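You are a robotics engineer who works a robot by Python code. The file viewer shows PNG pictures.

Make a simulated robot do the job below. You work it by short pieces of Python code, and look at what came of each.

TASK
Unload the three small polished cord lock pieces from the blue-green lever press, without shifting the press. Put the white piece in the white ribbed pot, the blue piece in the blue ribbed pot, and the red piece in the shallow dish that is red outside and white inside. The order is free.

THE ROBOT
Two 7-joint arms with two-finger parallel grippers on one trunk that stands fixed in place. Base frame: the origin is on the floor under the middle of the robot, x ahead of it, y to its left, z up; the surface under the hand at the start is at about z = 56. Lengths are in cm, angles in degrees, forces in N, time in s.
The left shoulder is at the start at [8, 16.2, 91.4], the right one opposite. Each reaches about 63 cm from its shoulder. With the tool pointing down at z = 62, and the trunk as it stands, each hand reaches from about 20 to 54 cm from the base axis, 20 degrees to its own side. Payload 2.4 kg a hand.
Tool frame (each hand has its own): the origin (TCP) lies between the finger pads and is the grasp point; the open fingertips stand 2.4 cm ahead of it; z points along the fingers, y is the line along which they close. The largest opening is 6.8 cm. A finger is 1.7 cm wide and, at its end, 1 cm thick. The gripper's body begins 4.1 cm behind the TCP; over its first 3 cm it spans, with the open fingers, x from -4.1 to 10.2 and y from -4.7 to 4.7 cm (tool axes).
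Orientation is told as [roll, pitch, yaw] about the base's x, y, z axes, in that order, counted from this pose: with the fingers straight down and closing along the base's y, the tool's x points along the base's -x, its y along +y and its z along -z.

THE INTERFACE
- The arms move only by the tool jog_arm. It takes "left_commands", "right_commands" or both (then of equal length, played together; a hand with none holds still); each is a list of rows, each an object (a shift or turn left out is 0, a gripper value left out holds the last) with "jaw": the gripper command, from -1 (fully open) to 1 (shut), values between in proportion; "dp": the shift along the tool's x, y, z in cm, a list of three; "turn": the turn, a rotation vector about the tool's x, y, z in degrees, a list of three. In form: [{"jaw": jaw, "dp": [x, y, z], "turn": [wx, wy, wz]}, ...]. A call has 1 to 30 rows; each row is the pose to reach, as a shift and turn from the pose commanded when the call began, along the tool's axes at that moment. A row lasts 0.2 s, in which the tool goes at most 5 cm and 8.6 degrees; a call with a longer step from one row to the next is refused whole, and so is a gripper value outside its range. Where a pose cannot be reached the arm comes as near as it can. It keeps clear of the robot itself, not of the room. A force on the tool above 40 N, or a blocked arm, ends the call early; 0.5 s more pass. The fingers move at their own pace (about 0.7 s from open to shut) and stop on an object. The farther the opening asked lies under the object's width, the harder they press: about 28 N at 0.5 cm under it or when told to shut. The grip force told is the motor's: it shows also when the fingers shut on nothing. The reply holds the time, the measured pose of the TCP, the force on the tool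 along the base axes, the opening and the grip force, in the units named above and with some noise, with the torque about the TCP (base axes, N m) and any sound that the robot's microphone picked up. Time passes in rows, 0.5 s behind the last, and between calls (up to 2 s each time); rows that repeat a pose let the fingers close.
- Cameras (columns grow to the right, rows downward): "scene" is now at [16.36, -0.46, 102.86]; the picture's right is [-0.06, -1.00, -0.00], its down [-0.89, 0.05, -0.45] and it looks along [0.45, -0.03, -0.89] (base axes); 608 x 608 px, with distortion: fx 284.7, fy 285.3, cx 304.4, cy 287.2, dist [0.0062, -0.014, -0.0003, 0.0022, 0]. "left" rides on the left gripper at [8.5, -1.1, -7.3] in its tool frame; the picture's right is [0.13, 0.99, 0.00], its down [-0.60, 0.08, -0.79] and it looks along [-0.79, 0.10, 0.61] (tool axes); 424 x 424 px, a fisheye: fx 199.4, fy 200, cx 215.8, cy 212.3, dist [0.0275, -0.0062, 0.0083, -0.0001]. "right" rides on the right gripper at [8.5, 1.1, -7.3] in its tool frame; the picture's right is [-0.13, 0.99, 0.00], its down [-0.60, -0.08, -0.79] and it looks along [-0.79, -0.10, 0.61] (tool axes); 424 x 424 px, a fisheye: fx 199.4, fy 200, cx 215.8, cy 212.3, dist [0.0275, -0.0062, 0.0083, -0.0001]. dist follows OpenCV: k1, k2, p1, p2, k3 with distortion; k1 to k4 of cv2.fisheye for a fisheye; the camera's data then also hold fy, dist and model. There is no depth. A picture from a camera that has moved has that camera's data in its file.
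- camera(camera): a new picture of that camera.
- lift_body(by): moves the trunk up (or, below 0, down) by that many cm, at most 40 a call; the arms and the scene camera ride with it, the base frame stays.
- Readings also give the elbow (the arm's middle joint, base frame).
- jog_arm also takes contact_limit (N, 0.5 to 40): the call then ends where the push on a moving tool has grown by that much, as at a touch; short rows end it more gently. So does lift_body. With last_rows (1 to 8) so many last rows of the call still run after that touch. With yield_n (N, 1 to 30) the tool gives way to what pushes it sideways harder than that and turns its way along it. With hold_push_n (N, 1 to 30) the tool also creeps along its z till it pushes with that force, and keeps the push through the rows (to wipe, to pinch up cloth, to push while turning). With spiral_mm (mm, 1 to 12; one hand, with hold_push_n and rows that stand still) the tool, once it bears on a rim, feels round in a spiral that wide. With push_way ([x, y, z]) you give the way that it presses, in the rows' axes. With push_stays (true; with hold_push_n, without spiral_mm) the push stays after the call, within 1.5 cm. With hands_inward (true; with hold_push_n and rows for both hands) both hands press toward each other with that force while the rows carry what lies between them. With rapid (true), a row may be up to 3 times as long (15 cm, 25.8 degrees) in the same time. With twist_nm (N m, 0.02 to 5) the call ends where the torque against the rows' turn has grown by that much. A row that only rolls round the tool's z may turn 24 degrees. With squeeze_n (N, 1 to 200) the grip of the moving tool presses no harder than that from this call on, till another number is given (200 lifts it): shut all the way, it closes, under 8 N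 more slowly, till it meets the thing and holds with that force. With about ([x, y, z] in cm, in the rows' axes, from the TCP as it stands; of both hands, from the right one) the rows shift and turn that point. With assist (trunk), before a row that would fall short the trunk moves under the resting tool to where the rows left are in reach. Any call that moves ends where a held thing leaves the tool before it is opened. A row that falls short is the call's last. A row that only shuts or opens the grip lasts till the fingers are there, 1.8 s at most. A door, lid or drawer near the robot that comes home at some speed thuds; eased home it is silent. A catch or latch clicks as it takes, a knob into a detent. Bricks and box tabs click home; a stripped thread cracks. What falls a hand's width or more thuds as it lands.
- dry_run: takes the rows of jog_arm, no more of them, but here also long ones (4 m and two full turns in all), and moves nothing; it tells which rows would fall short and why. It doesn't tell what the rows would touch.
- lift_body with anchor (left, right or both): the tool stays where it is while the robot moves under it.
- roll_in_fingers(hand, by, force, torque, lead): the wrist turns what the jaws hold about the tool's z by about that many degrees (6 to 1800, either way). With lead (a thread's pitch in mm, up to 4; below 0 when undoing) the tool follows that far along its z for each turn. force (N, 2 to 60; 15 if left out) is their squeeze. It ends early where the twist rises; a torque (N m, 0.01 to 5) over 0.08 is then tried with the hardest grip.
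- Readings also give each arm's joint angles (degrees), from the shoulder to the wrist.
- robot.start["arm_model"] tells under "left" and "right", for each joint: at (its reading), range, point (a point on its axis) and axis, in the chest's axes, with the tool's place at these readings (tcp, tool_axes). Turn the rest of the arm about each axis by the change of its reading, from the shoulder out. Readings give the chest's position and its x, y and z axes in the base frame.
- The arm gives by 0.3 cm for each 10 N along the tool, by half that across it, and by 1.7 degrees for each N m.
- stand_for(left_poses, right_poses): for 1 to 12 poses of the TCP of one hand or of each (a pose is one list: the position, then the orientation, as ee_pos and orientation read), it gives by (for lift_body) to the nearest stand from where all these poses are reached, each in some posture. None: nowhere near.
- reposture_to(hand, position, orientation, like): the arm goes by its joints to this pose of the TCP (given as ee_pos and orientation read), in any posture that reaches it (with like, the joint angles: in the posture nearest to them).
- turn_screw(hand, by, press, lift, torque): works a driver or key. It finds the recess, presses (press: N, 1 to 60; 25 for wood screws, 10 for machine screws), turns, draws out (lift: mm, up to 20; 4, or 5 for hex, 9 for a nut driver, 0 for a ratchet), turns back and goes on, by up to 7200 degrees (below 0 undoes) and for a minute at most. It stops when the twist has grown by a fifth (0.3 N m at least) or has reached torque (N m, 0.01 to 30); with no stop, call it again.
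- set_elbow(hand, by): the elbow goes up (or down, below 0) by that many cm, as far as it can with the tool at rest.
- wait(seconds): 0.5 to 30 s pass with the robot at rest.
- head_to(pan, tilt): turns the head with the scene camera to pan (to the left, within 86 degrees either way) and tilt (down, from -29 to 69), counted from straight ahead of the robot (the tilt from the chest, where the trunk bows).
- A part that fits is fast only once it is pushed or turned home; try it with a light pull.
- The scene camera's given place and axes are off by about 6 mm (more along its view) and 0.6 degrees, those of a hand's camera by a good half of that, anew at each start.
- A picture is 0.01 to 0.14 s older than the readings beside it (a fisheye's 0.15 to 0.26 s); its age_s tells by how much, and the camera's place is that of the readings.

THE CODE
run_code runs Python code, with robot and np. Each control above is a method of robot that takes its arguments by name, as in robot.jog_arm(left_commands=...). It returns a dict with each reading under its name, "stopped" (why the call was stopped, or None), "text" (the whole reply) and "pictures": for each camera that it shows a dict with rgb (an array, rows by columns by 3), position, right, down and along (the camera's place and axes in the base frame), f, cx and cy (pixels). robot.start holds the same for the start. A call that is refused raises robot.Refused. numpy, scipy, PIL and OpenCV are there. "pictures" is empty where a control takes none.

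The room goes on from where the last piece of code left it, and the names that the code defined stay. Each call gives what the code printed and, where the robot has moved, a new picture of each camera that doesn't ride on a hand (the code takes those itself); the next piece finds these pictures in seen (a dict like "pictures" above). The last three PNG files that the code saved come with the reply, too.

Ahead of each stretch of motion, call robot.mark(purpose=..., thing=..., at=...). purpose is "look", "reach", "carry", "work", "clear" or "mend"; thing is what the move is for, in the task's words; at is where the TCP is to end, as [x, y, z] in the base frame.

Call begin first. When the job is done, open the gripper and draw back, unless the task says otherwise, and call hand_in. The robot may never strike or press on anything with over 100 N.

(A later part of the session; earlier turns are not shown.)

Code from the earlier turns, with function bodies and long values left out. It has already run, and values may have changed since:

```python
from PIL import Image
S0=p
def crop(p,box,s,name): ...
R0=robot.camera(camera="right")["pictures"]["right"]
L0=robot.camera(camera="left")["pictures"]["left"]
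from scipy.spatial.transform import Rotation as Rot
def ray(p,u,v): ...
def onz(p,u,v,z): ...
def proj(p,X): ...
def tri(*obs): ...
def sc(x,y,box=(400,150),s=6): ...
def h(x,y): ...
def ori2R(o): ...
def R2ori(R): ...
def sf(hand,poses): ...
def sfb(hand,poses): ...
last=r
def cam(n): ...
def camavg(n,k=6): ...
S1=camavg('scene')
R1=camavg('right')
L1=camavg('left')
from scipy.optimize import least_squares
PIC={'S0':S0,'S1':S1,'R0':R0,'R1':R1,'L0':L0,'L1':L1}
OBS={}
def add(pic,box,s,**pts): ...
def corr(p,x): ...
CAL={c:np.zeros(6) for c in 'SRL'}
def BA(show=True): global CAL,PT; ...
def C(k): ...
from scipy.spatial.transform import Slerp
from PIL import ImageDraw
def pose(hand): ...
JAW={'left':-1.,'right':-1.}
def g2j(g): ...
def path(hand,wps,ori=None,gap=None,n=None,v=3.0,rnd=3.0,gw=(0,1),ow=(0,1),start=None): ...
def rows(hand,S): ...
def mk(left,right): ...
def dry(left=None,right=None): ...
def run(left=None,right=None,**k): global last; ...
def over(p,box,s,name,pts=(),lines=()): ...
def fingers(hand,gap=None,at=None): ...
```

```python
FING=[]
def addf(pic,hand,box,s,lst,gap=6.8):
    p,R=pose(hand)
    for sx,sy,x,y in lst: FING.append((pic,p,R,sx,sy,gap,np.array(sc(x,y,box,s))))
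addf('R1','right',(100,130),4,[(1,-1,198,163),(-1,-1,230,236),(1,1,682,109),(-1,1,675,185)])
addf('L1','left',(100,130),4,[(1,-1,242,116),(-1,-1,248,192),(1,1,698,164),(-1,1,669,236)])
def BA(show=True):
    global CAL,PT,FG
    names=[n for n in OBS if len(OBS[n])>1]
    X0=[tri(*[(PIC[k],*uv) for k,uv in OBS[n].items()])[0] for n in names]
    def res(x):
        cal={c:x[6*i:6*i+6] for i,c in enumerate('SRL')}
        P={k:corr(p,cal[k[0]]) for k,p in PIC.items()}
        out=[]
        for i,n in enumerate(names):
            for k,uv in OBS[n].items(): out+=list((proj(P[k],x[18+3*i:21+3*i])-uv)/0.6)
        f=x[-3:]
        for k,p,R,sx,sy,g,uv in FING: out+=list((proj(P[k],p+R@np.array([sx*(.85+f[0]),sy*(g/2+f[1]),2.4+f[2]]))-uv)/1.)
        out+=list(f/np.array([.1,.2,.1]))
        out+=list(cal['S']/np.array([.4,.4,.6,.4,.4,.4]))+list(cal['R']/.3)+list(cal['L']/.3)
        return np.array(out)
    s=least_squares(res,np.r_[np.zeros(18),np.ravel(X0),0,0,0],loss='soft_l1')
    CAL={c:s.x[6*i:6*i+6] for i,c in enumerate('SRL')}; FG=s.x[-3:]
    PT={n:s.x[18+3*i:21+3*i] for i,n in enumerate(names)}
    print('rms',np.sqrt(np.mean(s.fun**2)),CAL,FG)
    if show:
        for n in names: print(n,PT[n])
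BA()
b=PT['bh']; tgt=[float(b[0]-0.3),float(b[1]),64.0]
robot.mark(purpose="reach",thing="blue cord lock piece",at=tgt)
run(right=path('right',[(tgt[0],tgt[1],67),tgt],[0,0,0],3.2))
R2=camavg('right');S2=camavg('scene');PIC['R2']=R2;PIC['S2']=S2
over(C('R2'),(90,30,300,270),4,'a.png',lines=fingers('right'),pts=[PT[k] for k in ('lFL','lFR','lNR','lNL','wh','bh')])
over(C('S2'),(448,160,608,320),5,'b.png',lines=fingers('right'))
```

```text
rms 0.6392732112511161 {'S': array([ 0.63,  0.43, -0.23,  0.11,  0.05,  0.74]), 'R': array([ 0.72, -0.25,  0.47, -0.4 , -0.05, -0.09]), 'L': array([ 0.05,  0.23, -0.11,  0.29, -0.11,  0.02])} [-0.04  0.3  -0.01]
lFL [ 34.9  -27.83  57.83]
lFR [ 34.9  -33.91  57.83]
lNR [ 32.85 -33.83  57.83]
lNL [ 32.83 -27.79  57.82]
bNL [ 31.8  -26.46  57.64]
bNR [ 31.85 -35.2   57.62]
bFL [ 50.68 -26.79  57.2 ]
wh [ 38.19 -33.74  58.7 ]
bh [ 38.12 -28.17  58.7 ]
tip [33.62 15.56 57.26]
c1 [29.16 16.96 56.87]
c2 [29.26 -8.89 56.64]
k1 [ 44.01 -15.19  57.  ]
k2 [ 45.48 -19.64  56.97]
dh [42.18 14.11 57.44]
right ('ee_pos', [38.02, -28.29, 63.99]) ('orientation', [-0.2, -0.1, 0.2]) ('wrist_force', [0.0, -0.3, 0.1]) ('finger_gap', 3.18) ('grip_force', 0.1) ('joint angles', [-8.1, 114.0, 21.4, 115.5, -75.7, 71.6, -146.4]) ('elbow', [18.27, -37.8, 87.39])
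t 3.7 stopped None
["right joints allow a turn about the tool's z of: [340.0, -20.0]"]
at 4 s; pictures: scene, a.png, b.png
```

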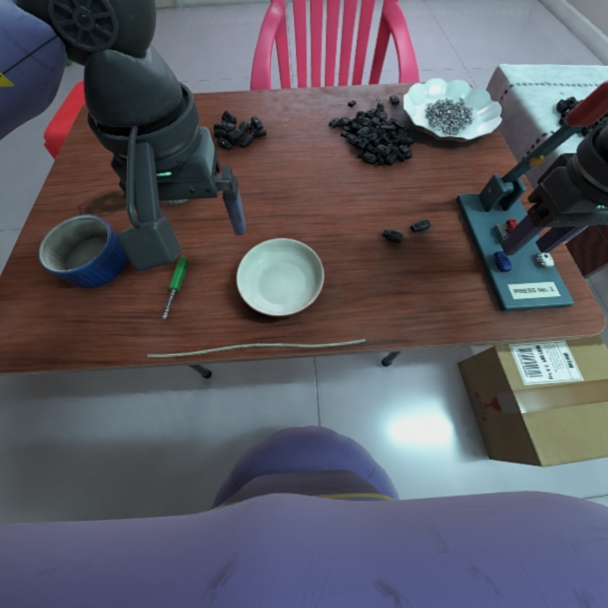

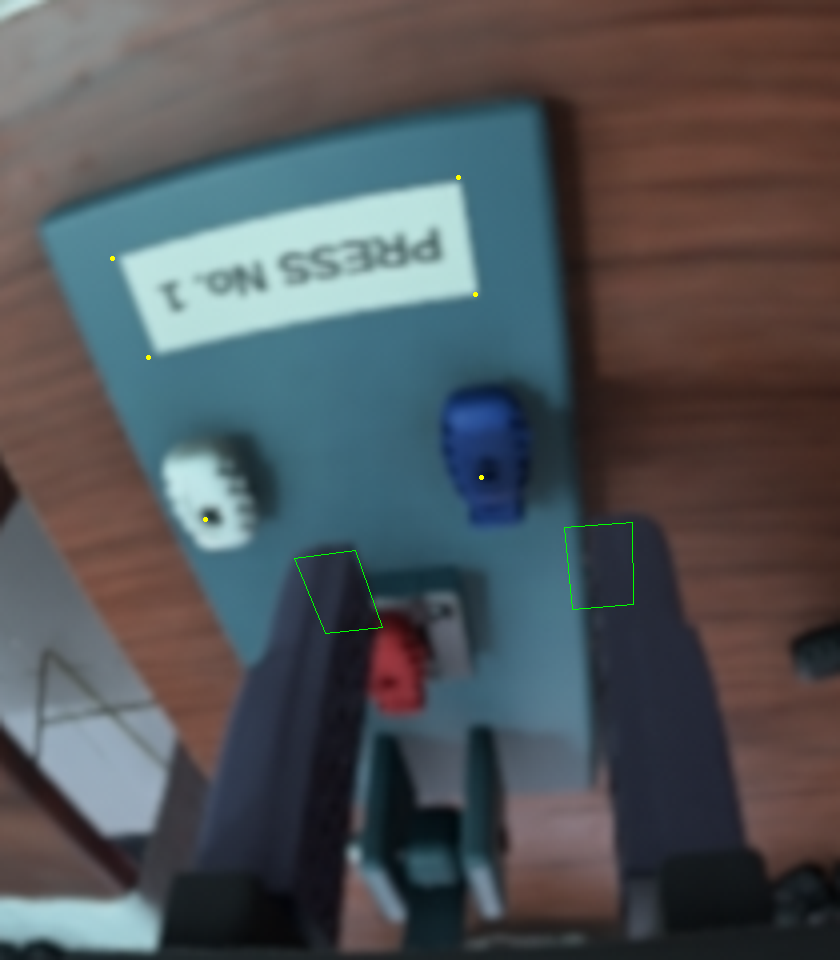

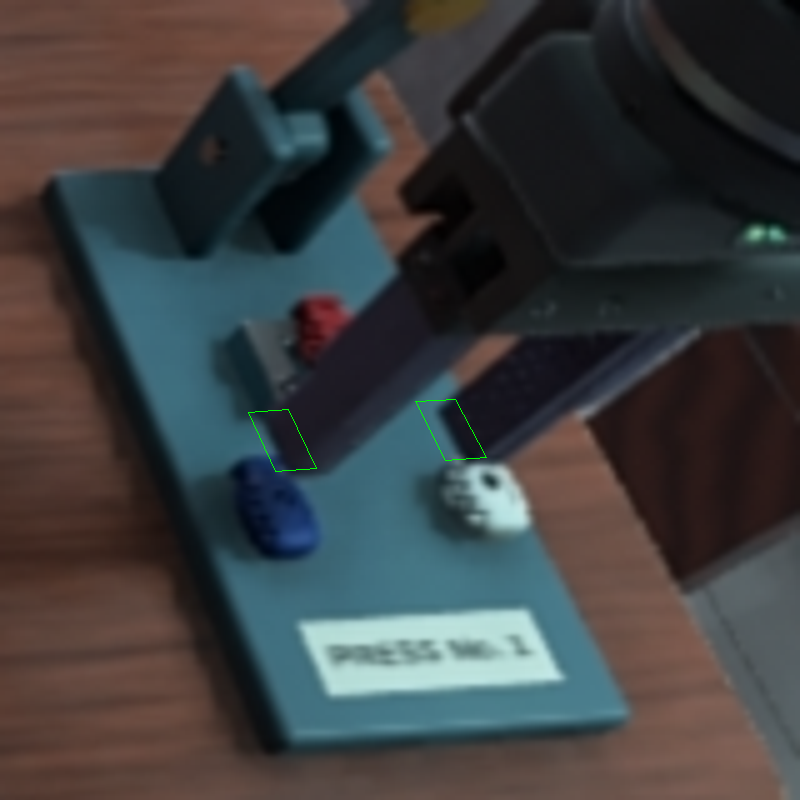

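```python
add('R2',(90,30),4,lNR=(120,257),lNL=(461,181),lFL=(478,293),lFR=(157,356),bNR=(39,227),bNL=(540,103),bFL=(590,790),wh=(210,516),bh=(488,470))
addf('R2','right',(90,30),4,[(1,-1,353,545),(1,1,590,520)],3.18)
addf('S2','right',(448,160),5,[(-1,-1,438,412),(1,1,322,474)],3.18)
BA()
P=C('R2'); zt=np.mean([PT[k][2] for k in ('lFL','lFR','lNL','lNR')]); print(zt)
for n,(x,y) in dict(bL=(443,440),bR=(530,436),bN=(485,385),bF=(497,524),wL=(166,497),wR=(250,482),wN=(190,437),wF=(228,548)).items():
    print(n,onz(P,*sc(x,y,(90,30),4),zt+.55))
crop(R2,(120,115,240,220),8,'a.png')
```

```text
rms 0.7580003315809056 {'S': array([0.56, 0.33, 0.07, 0.12, 0.07, 0.62]), 'R': array([ 0.6 , -0.2 ,  0.78, -0.34,  0.29, -0.1 ]), 'L': array([ 0.04,  0.2 ,  0.16,  0.32, -0.02, -0.06])} [-0.04  0.2  -0.04]
lFL [ 35.21 -27.87  57.51]
lFR [ 35.19 -33.85  57.64]
lNR [ 33.16 -33.82  57.6 ]
lNL [ 33.18 -27.87  57.47]
bNL [ 32.08 -26.5   57.33]
bNR [ 32.19 -35.25  57.34]
bFL [ 50.87 -26.65  57.17]
wh [ 38.49 -33.73  58.44]
bh [ 38.35 -28.13  58.46]
tip [33.77 15.54 57.17]
c1 [29.33 16.94 56.73]
c2 [29.49 -8.85 56.41]
k1 [ 44.22 -15.11  56.85]
k2 [ 45.7  -19.56  56.81]
dh [42.26 14.09 57.41]
57.556080802979345
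bL [ 37.74 -28.87  58.11]
bR [ 37.85 -27.28  58.11]
bN [ 36.7  -27.95  58.11]
bF [ 39.83 -28.14  58.11]
wL [ 38.04 -34.66  58.11]
wR [ 38.05 -32.77  58.11]
wN [ 36.8  -33.6   58.11]
wF [ 39.58 -33.83  58.11]
at 4 s; pictures: a.png
```

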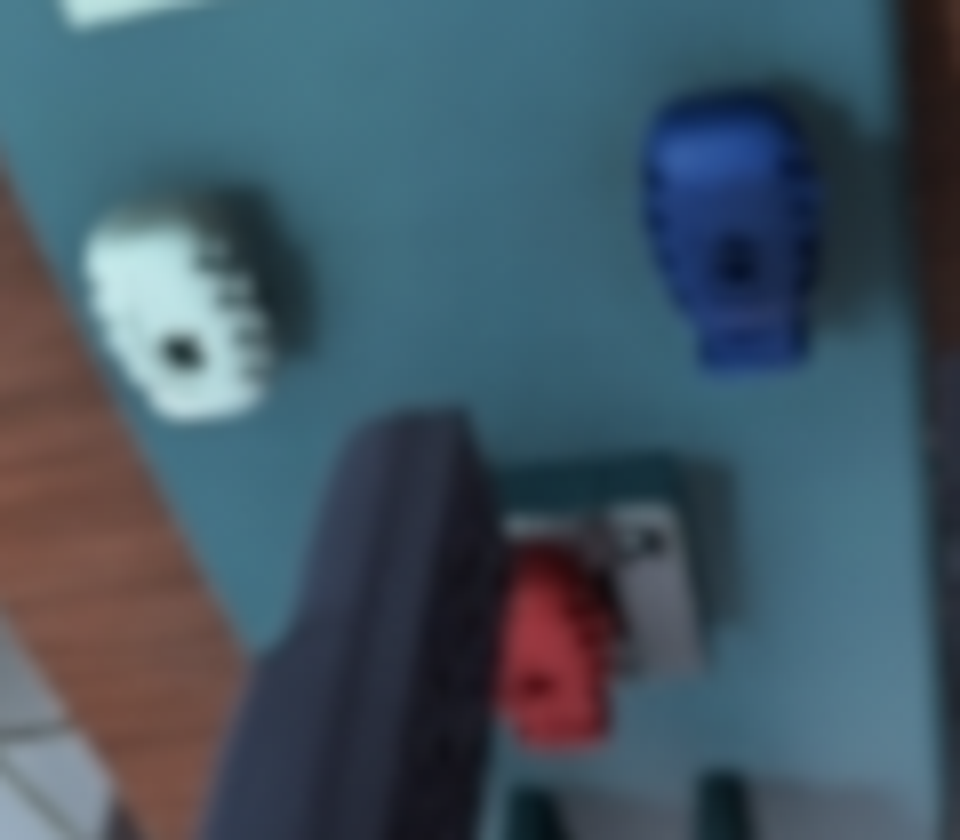

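```python
tgt=[37.95,-28.07,59.95]
robot.mark(purpose="reach",thing="blue cord lock piece",at=tgt)
run(right=path('right',[tgt],[0,0,-3],n=10),contact_limit=3)
def look(hand,key,box=(140,90,290,230),s=6,name='a.png',**k):
    PIC[key]=camavg(hand); over(C(key),box,s,name,**k)
look('right','R3')
look('scene','S3',(448,200,588,320),6,'b.png')
```

```text
right ('ee_pos', [37.7, -27.95, 60.1]) ('orientation', [0.1, -0.1, -2.9]) ('wrist_force', [0.0, 0.2, 0.4]) ('finger_gap', 3.18) ('grip_force', 0.0) ('joint angles', [-15.1, 114.4, 19.5, 116.5, -80.5, 63.7, -140.8]) ('elbow', [19.41, -37.65, 86.35])
t 6.7 stopped None
["right joints allow a turn about the tool's z of: [330.0, -30.0]"]
at 7 s; pictures: scene, a.png, b.png
```

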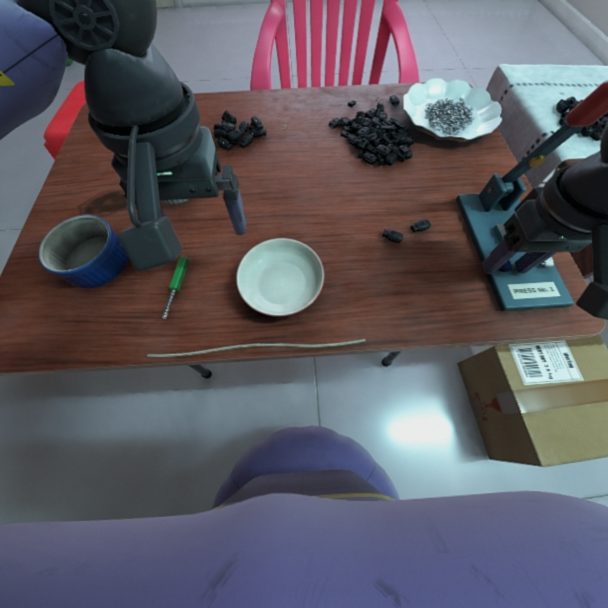

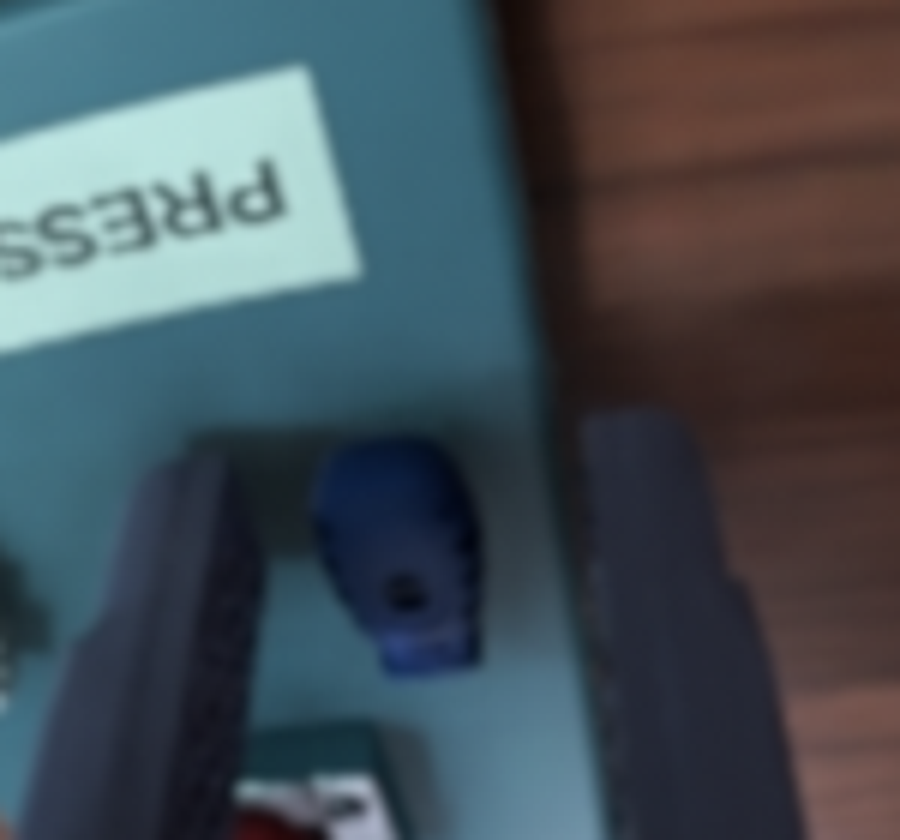

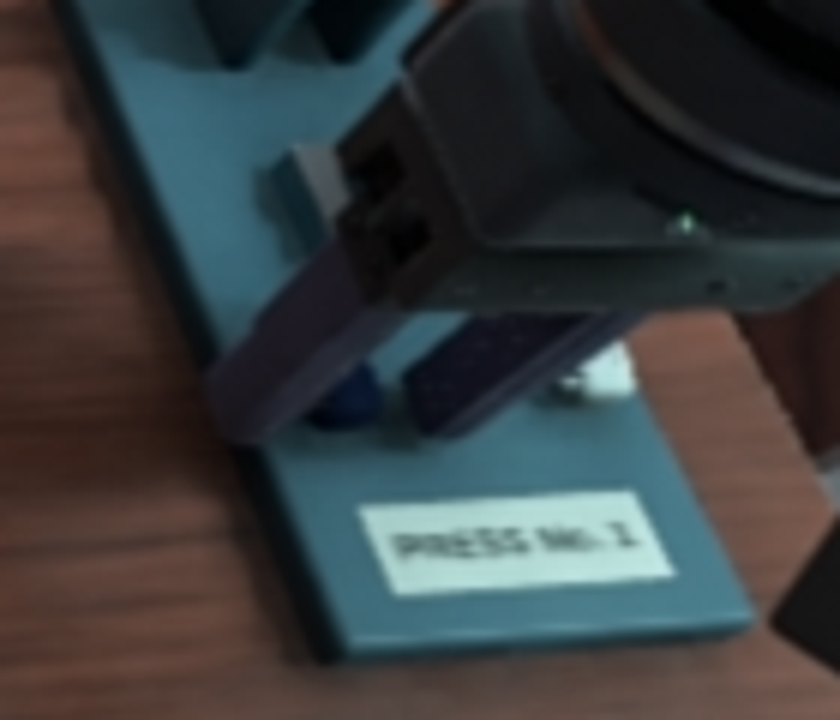

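```python
add('R3',(140,90),6,lNL=(307,63),lFL=(364,274),bh=(403,592))
addf('R3','right',(140,90),6,[(1,-1,228,449),(-1,-1,266,565),(1,1,585,413)],3.18)
addf('S3','right',(448,200),6,[(-1,-1,402,375),(1,-1,422,438)],3.18)
BA()
print(tri(*[(C(k),*OBS['bh'][k]) for k in ('R2','R3')]),tri(*[(C(k),*OBS['lFL'][k]) for k in ('R1','R2','R3')]))
P=C('R3')
for n,(x,y) in dict(bL=(316,520),bR=(480,520),bN=(385,437),bF=(432,675)).items():
    print(n,onz(P,*sc(x,y,(140,90),6),57.9))
```

```text
rms 0.9309630523790763 {'S': array([0.45, 0.32, 0.14, 0.13, 0.17, 0.59]), 'R': array([ 0.55, -0.1 ,  0.82, -0.21,  0.34, -0.1 ]), 'L': array([ 0.04,  0.19,  0.23,  0.35,  0.03, -0.08])} [-0.05  0.17 -0.04]
lFL [ 35.3  -27.92  57.35]
lFR [ 35.31 -33.98  57.5 ]
lNR [ 33.28 -33.97  57.42]
lNL [ 33.24 -27.92  57.32]
bNL [ 32.17 -26.55  57.22]
bNR [ 32.29 -35.43  57.16]
bFL [ 50.98 -26.69  57.08]
wh [ 38.62 -33.84  58.34]
bh [ 38.49 -28.2   58.27]
tip [33.79 15.53 57.18]
c1 [29.36 16.94 56.7 ]
c2 [29.53 -8.83 56.34]
k1 [ 44.29 -15.1   56.78]
k2 [ 45.78 -19.57  56.74]
dh [42.27 14.09 57.41]
(array([ 38.69, -28.23,  57.95]), [0.02, 0.02]) (array([ 35.36, -27.97,  57.23]), [0.08, 0.02, 0.08])
bL [ 37.56 -28.9   57.9 ]
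bR [ 37.87 -27.29  57.9 ]
bN [ 36.67 -27.99  57.9 ]
bF [ 40.12 -28.22  57.9 ]
at 7 s; pictures: none, as the robot has not moved
```

```python
CMD={'right':(np.array([37.75,-27.95,60.0]),ori2R([0.05,-0.05,-3])),'left':(np.array(last['left_ee_pos'],float),ori2R(last['left_orientation']))}
def meas(hand): return np.array(last[hand+'_ee_pos'],float),ori2R(last[hand+'_orientation'])
def pose(hand): return CMD[hand]
_run=run
def run(left=None,right=None,**k):
    r=_run(left,right,**k)
    for hd,S in (('left',left),('right',right)):
        if S:
            CMD[hd]=(S[-1][0],S[-1][1]) if not r['stopped'] else meas(hd)
            print(hd,'meas-cmd',meas(hd)[0]-S[-1][0])
    return r
def addf(pic,hand,box,s,lst,gap=6.8):
    p,R=meas(hand)
    for sx,sy,x,y in lst: FING.append((pic,p,R,sx,sy,gap,np.array(sc(x,y,box,s))))
tgt=[37.95,-28.08,59.68]
robot.mark(purpose="reach",thing="blue cord lock piece",at=tgt)
run(right=path('right',[tgt],n=3),contact_limit=2)
look('right','R4')
```

```text
right ('ee_pos', [37.98, -28.09, 59.71]) ('orientation', [0.1, -0.1, -3.0]) ('wrist_force', [1.2, -0.1, -0.4]) ('finger_gap', 3.18) ('grip_force', 0.0) ('joint angles', [-16.4, 115.0, 19.8, 115.6, -80.4, 62.8, -141.3]) ('elbow', [19.91, -37.5, 86.15])
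t 7.6 stopped None
["right joints allow a turn about the tool's z of: [330.0, -30.0]"]
right meas-cmd [ 0.03 -0.01  0.03]
at 8 s; pictures: scene, a.png
```

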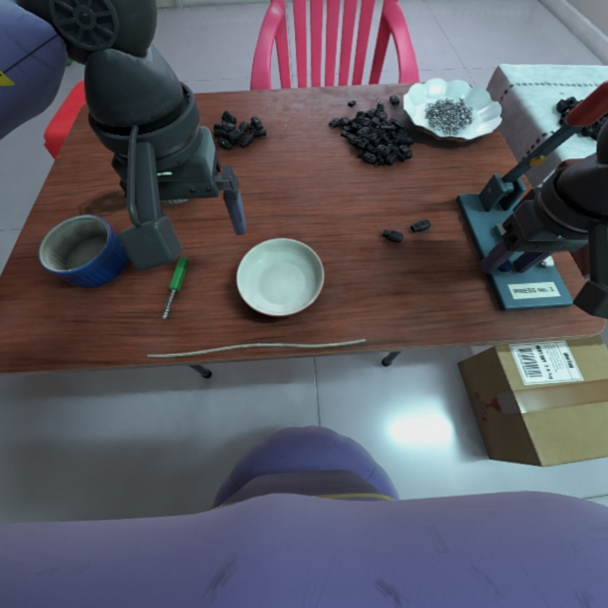

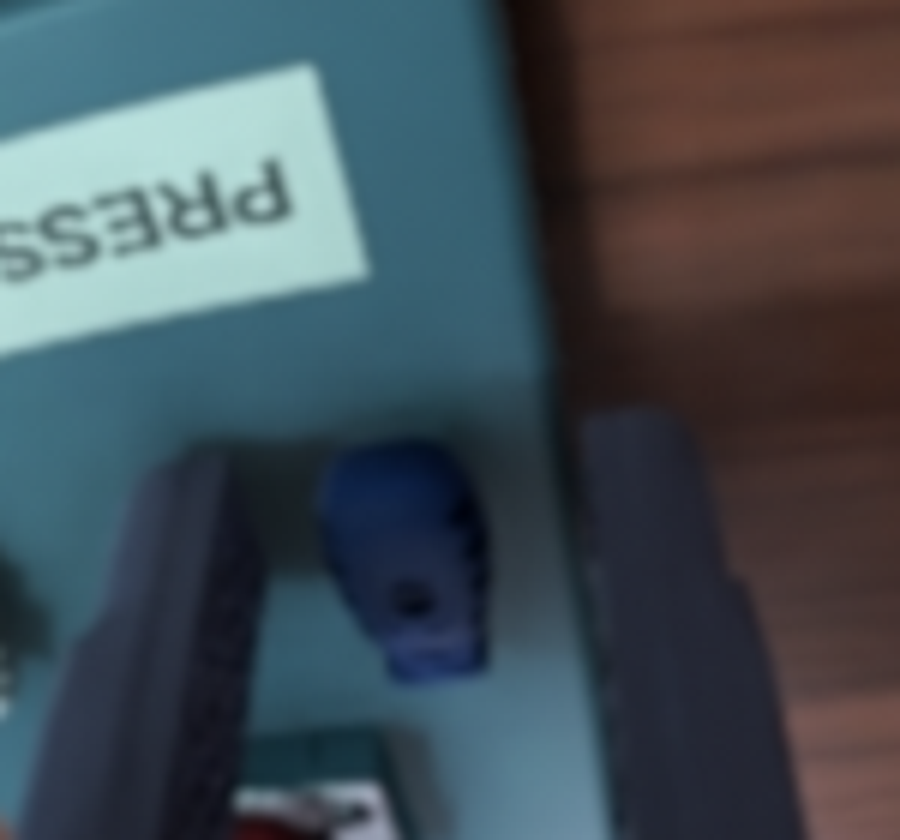

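```python
def grip(hand,gap): 
    p,R=pose(hand); return [(p,R,g2j(gap))]
run(right=grip('right',0),squeeze_n=7)
look('right','R5')
PIC['S5']=camavg('scene')
# free table spots
P=C('S5')
over(P,(200,160,480,380),4,'b.png',pts=[(x,y,56.2) for x in (33,36,39,42,45,48) for y in (-16,-13,-10,-7,-4)])
for yaw in (0,-20):
  for xy in [(36,-10),(37,-12),(46,-7)]:
    print(xy,yaw,sfb('left',[[*xy,58.6,0,0,yaw]]),sfb('right',[[*xy,58.6,0,0,yaw]]))
```

```text
right ('ee_pos', [38.02, -28.1, 59.68]) ('orientation', [0.1, 0.2, -2.9]) ('wrist_force', [-0.1, -0.3, 0.5]) ('finger_gap', 1.63) ('grip_force', 4.5) ('joint angles', [-16.8, 115.4, 20.0, 115.2, -80.0, 62.9, -141.5]) ('elbow', [19.7, -37.36, 86.04])
t 9.1 stopped None
["right joints allow a turn about the tool's z of: [330.0, -30.0]"]
right meas-cmd [ 0.07 -0.02  0.  ]
(36, -10) 0 0.0 0.0
(37, -12) 0 0.0 0.0
(46, -7) 0 0.0 0.0
(36, -10) -20 0.0 0.0
(37, -12) -20 0.0 0.0
(46, -7) -20 0.0 0.0
at 9 s; pictures: scene, a.png, b.png
```

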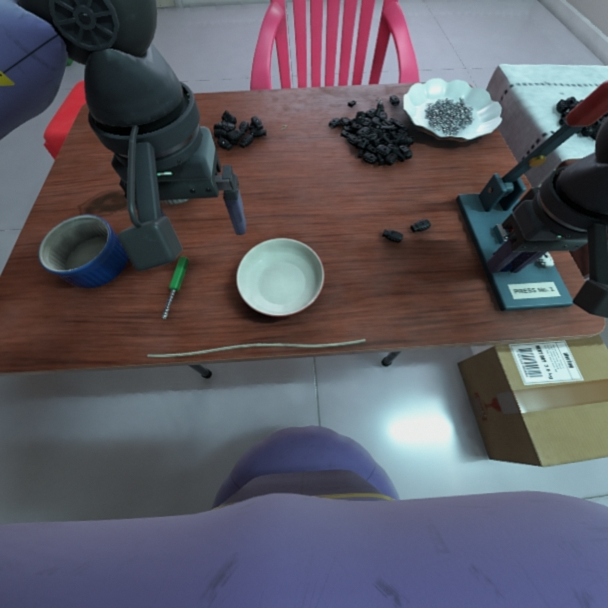

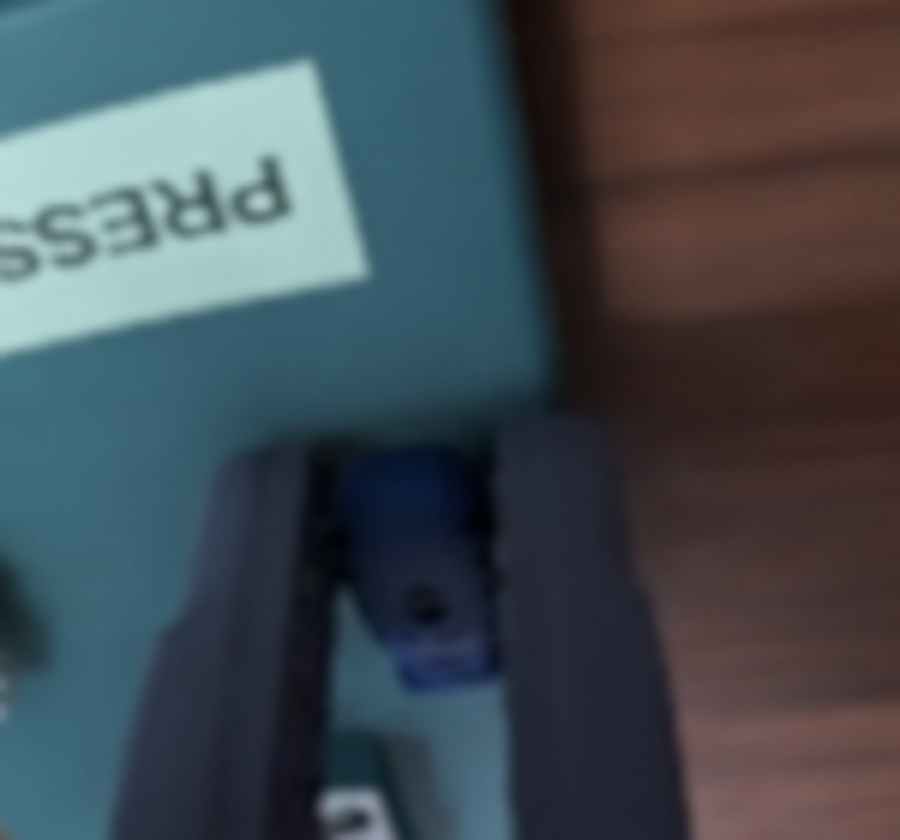

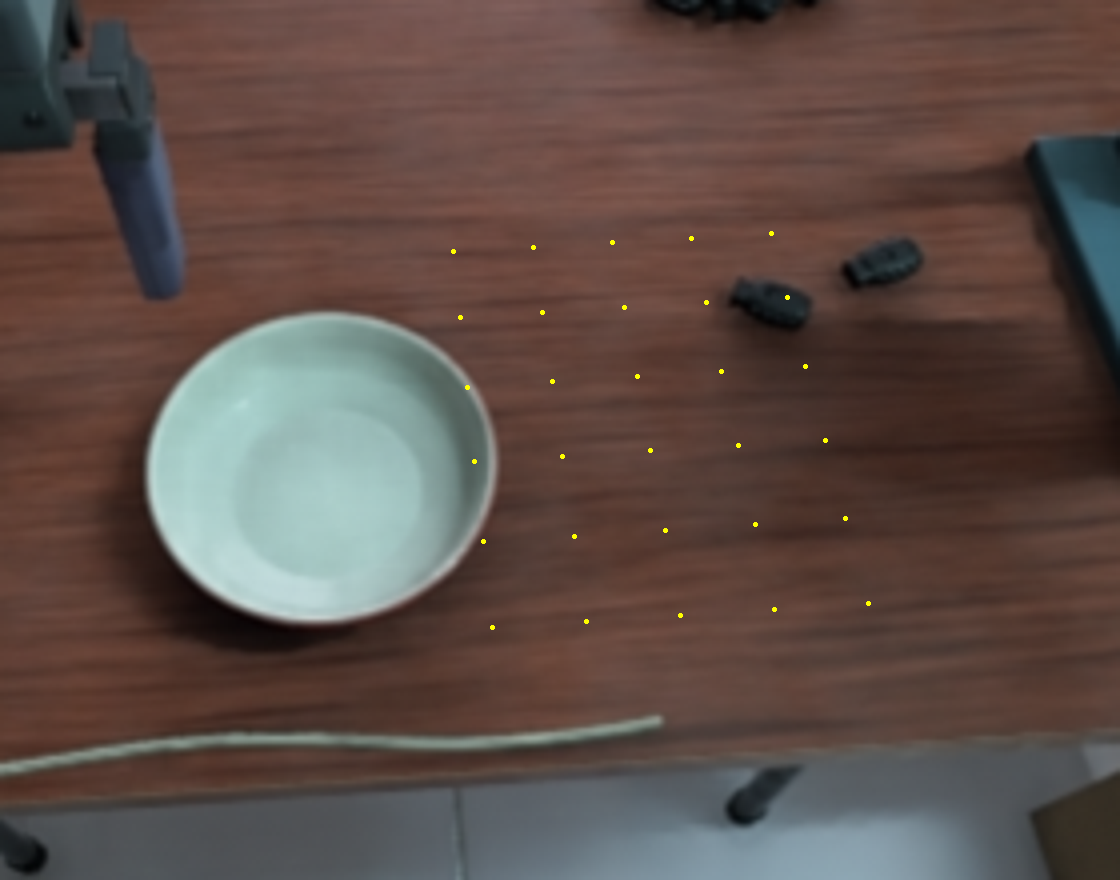

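```python
ST=np.array([40,-9.5])
Sr=path('right',[(37.95,-28.08,64),(*ST,64),(*ST,59.6)],[0,0,0],rnd=4)
dry(right=Sr)
dry(right=path('right',[(37.95,-28.08,64),(*ST,64),(*ST,58.4)],[0,0,0],rnd=4))
dry(left=path('left',[(*ST,66),(*ST,58.4)],[0,0,0],rnd=4))
dry(left=path('left',[(*ST,66),(*ST,58.4)],[0,0,-20],rnd=4))
dry(right=path('right',[(37.95,-28.08,64),(*ST,64),(*ST,58.4)],[0,0,-20],rnd=4))
for t in (0,-10,-15,-20):
    print(t); dry(left=path('left',[(56.5,17.5,67),(56.5,17.5,59.5)],[0,t,0],rnd=4))
dry(left=path('left',[(43,27,67),(43,27,59.5)],[0,0,0],rnd=4))
```

```text
every row is in reach
every row is in reach
every row is in reach
every row is in reach
every row is in reach
0
every row is in reach
-10
every row is in reach
-15
every row is in reach
-20
every row is in reach
every row is in reach
at 9 s; pictures: scene
```

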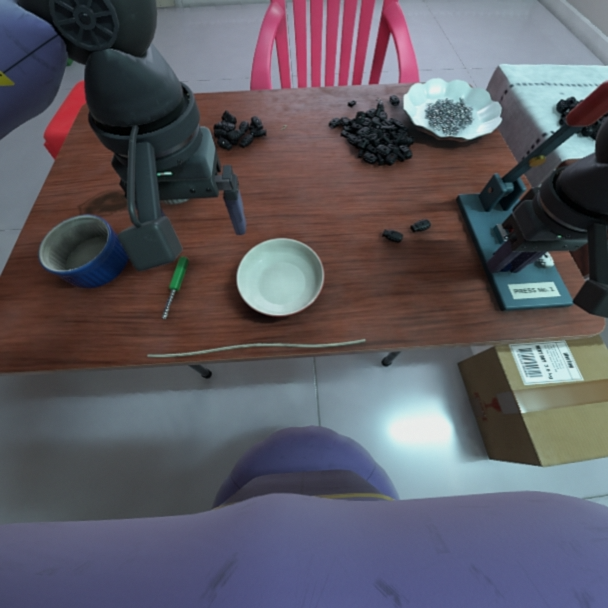

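```python
robot.mark(purpose="carry",thing="blue cord lock piece",at=[40,-9.5,58.6])
r=run(right=Sr)
if not r['stopped'] and r['right_finger_gap']>1.2:
    run(right=path('right',[(*ST,58.3)],n=7),contact_limit=2)
look('right','R6')
look('scene','S6',(280,170,420,310),6,'b.png')
```

```text
right ('ee_pos', [40.02, -9.4, 59.7]) ('orientation', [0.0, 0.0, -0.3]) ('wrist_force', [0.9, -1.1, 0.6]) ('finger_gap', 1.63) ('grip_force', 4.5) ('joint angles', [-48.1, 145.0, 59.0, 114.2, -82.3, 66.2, -106.5]) ('elbow', [31.22, -28.28, 85.18])
t 11.8 stopped None
["right joints allow a turn about the tool's z of: [280.0, -60.0]"]
right meas-cmd [0.02 0.1  0.1 ]
right ('ee_pos', [39.9, -9.5, 58.63]) ('orientation', [0.1, 0.0, -0.3]) ('wrist_force', [0.3, 0.2, 0.1]) ('finger_gap', 1.63) ('grip_force', 4.9) ('joint angles', [-49.5, 145.4, 57.7, 114.1, -84.1, 64.5, -105.8]) ('elbow', [31.25, -28.06, 84.66])
t 13.9 stopped stopped in row 7 (right hand): the force on the tool changed by as much as was asked; the commanded pose now lies on the row's line, as far along as the tool got
["right joints allow a turn about the tool's z of: [280.0, -60.0]", "stopped in row 7 (right hand): the force on the tool changed by as much as was asked; the commanded pose now lies on the row's line, as far along as the tool got"]
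right meas-cmd [-0.1   0.    0.33]
at 14 s; pictures: scene, a.png, b.png
```

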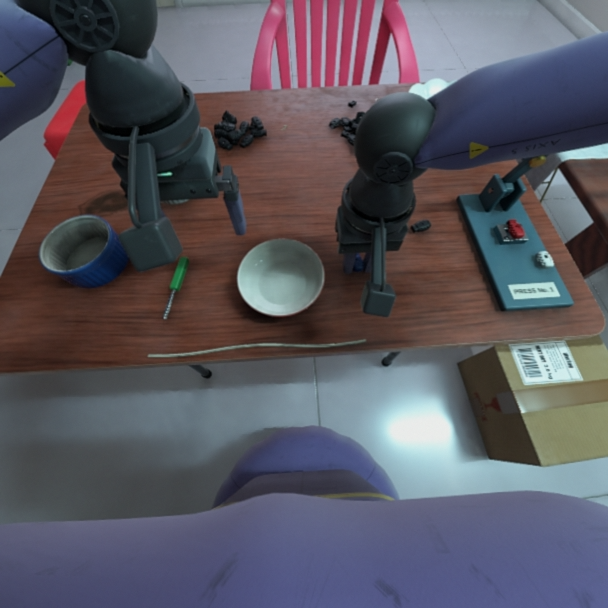

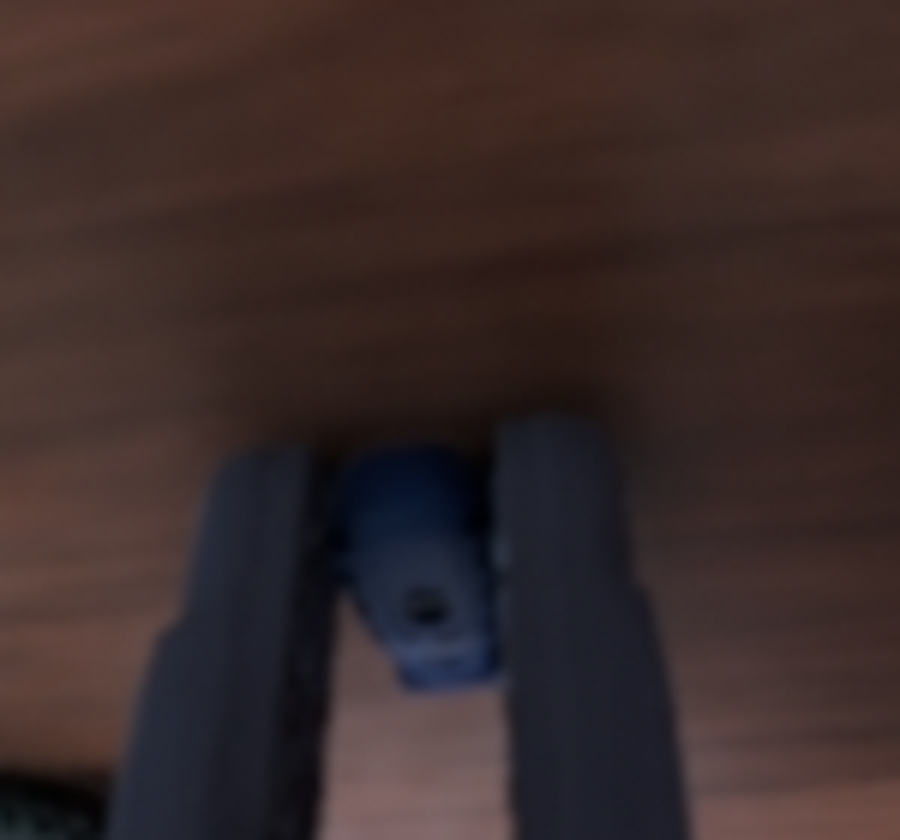

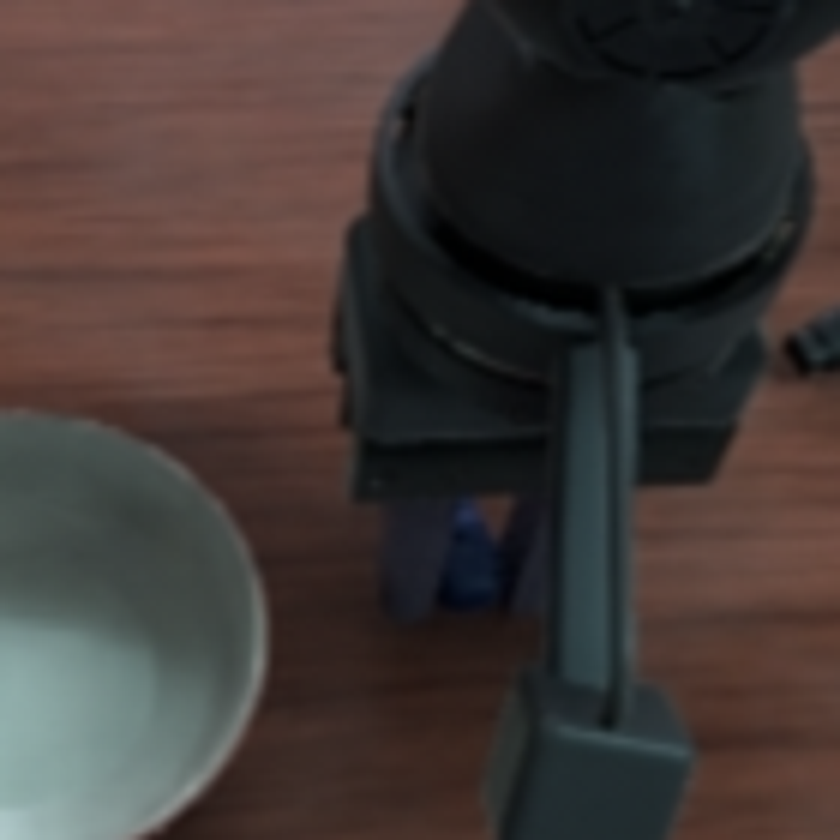

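```python
BLUE=meas('right')[0].copy()
CMD['right']=(np.array([40,-9.5,58.6]),ori2R([0,0,0]))
robot.mark(purpose="clear",thing="blue cord lock piece",at=[40,-9.5,58.6])
run(right=grip('right',3.2))
tgt=[38.1,-33.78,62.5]
robot.mark(purpose="reach",thing="white cord lock piece",at=tgt)
run(right=path('right',[(40,-9.5,65.5),(38.1,-33.78,65.5),tgt],[0,0,-3],rnd=4))
look('right','R7',(120,60,300,240),5)
look('scene','S7',(280,170,420,310),6,'b.png',pts=[(BLUE[0],BLUE[1],56.7)])
```

```text
right ('ee_pos', [39.93, -9.54, 58.61]) ('orientation', [0.1, 0.1, -0.3]) ('wrist_force', [-0.7, -0.1, -0.3]) ('finger_gap', 3.21) ('grip_force', 0.0) ('joint angles', [-49.5, 145.4, 57.7, 114.0, -84.0, 64.5, -106.0]) ('elbow', [31.25, -28.06, 84.66])
t 14.8 stopped None
["right joints allow a turn about the tool's z of: [280.0, -60.0]"]
right meas-cmd [-0.07 -0.04  0.01]
right ('ee_pos', [38.13, -33.81, 62.31]) ('orientation', [0.0, 0.2, -3.2]) ('wrist_force', [0.1, 0.2, -0.3]) ('finger_gap', 3.21) ('grip_force', 0.0) ('joint angles', [-30.6, 98.1, 48.6, 106.4, -86.6, 84.7, -154.4]) ('elbow', [16.29, -39.77, 81.07])
t 18.1 stopped None
["right joints allow a turn about the tool's z of: [320.0, -10.0]"]
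right meas-cmd [ 0.03 -0.03 -0.19]
at 18 s; pictures: scene, a.png, b.png
```

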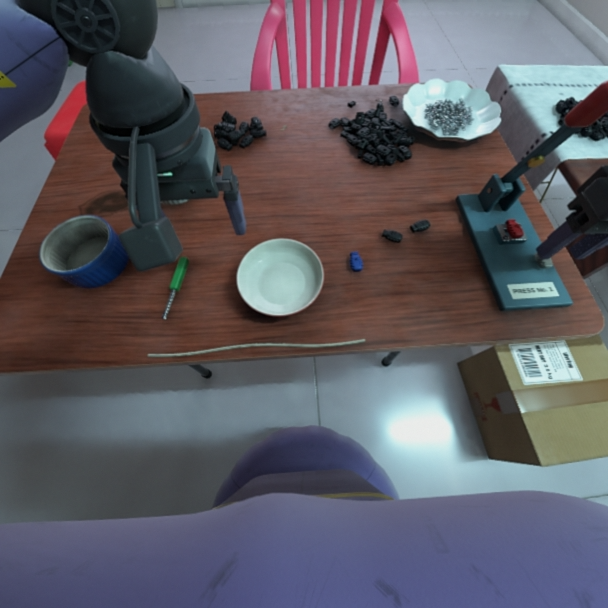

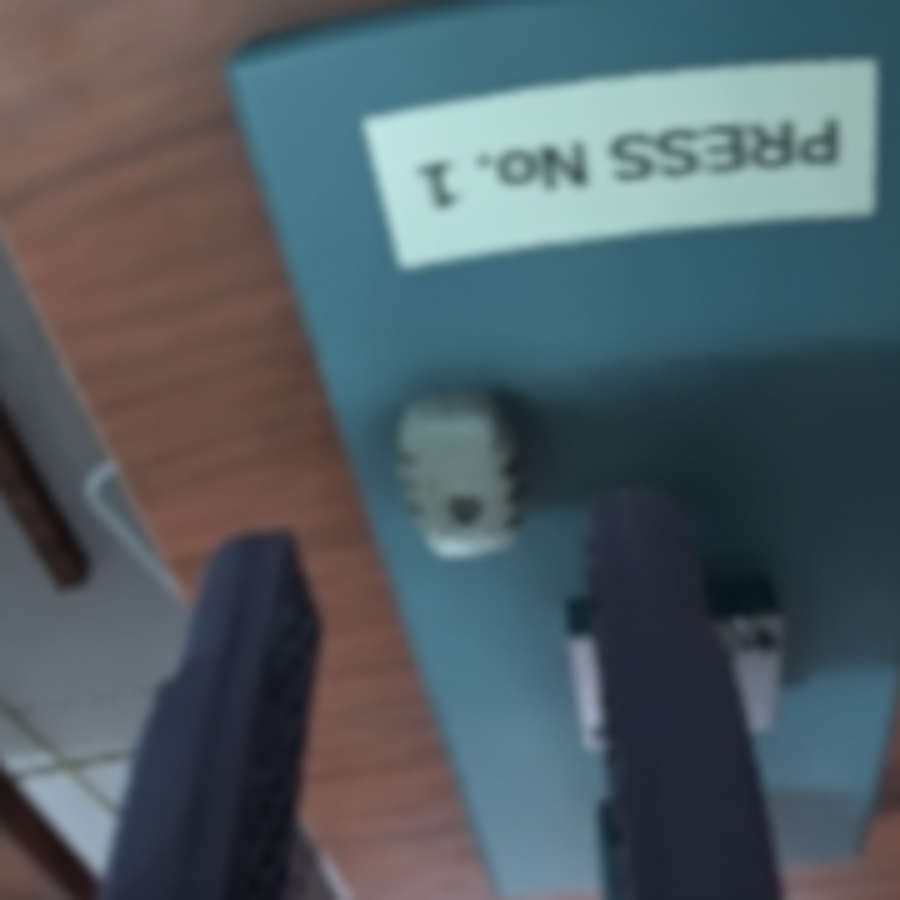

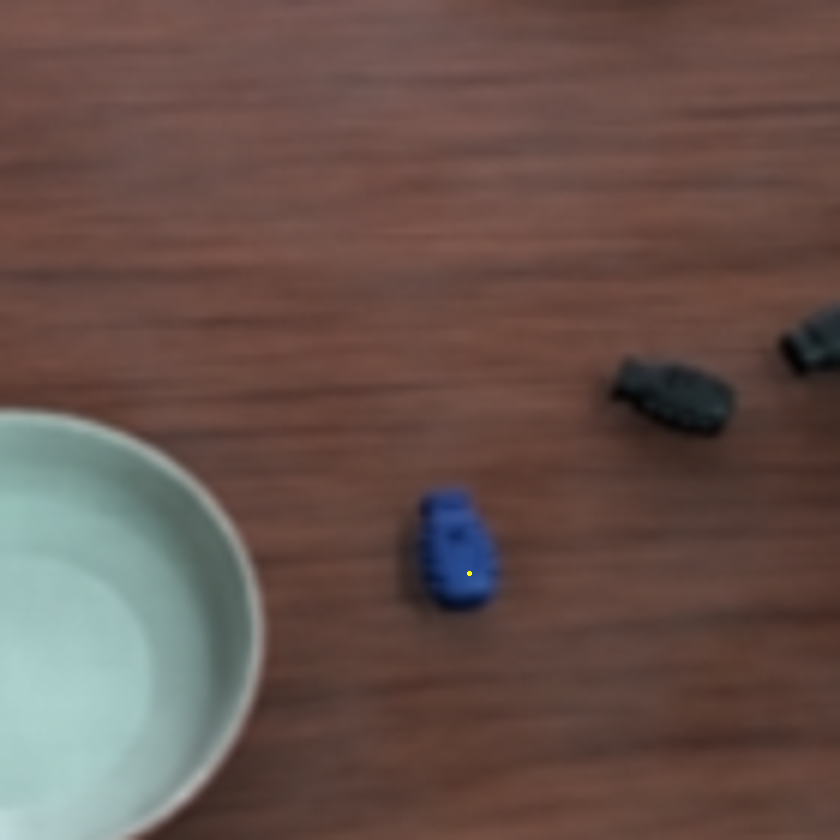

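```python
add('R7',(120,60),5,lNR=(361,119),lNL=(879,58),lFL=(875,215),lFR=(401,270),bNR=(229,68),wh=(463,511))
BA()
P=C('R7')
for n,(x,y) in dict(L=(400,475),R=(521,465),N=(448,392),F=(476,558)).items():
    print(n,onz(P,*sc(x,y,(120,60),5),57.8))
tgt=[39.95,-9.5,62.0]
robot.mark(purpose="reach",thing="blue cord lock piece",at=tgt)
run(left=path('left',[(39.95,-9.5,66.5),tgt],[0,0,0],3.2,rnd=4))
look('left','L8',(120,60,300,240),5,pts=[(BLUE[0],BLUE[1],56.7)])
P=C('L8')
look('scene','S8',(20,130,240,310),4,'b.png')
```

```text
rms 1.0392326373351437 {'S': array([0.56, 0.31, 0.12, 0.12, 0.06, 0.43]), 'R': array([ 0.49, -0.15,  0.95, -0.28,  0.61, -0.23]), 'L': array([ 0.03,  0.2 ,  0.24,  0.42,  0.07, -0.15])} [-0.06  0.16 -0.04]
lFL [ 35.36 -27.93  57.39]
lFR [ 35.25 -33.74  57.84]
lNR [ 33.31 -33.77  57.71]
lNL [ 33.32 -27.93  57.38]
bNL [ 32.23 -26.58  57.21]
bNR [ 32.34 -35.07  57.61]
bFL [ 51.   -26.62  57.13]
wh [ 38.51 -33.61  58.56]
bh [ 38.52 -28.2   58.25]
tip [33.76 15.53 57.14]
c1 [29.33 16.95 56.62]
c2 [29.55 -8.88 56.33]
k1 [ 44.29 -15.07  56.83]
k2 [ 45.79 -19.53  56.78]
dh [42.22 14.08 57.42]
L [ 38.24 -34.43  57.8 ]
R [ 38.37 -32.77  57.8 ]
N [ 37.05 -33.52  57.8 ]
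F [ 39.91 -33.67  57.8 ]
left ('ee_pos', [39.9, -9.37, 62.1]) ('orientation', [0.2, -0.1, 0.1]) ('wrist_force', [-0.5, 0.0, 0.6]) ('finger_gap', 3.21) ('grip_force', 0.0) ('joint angles', [109.1, -2.5, -87.2, 82.6, -93.4, 92.4, -95.0]) ('elbow', [34.97, 12.68, 78.22])
t 21.0 stopped None
["left joints allow a turn about the tool's z of: [70.0, -270.0]"]
left meas-cmd [-0.05  0.13  0.1 ]
at 21 s; pictures: scene, a.png, b.png
```

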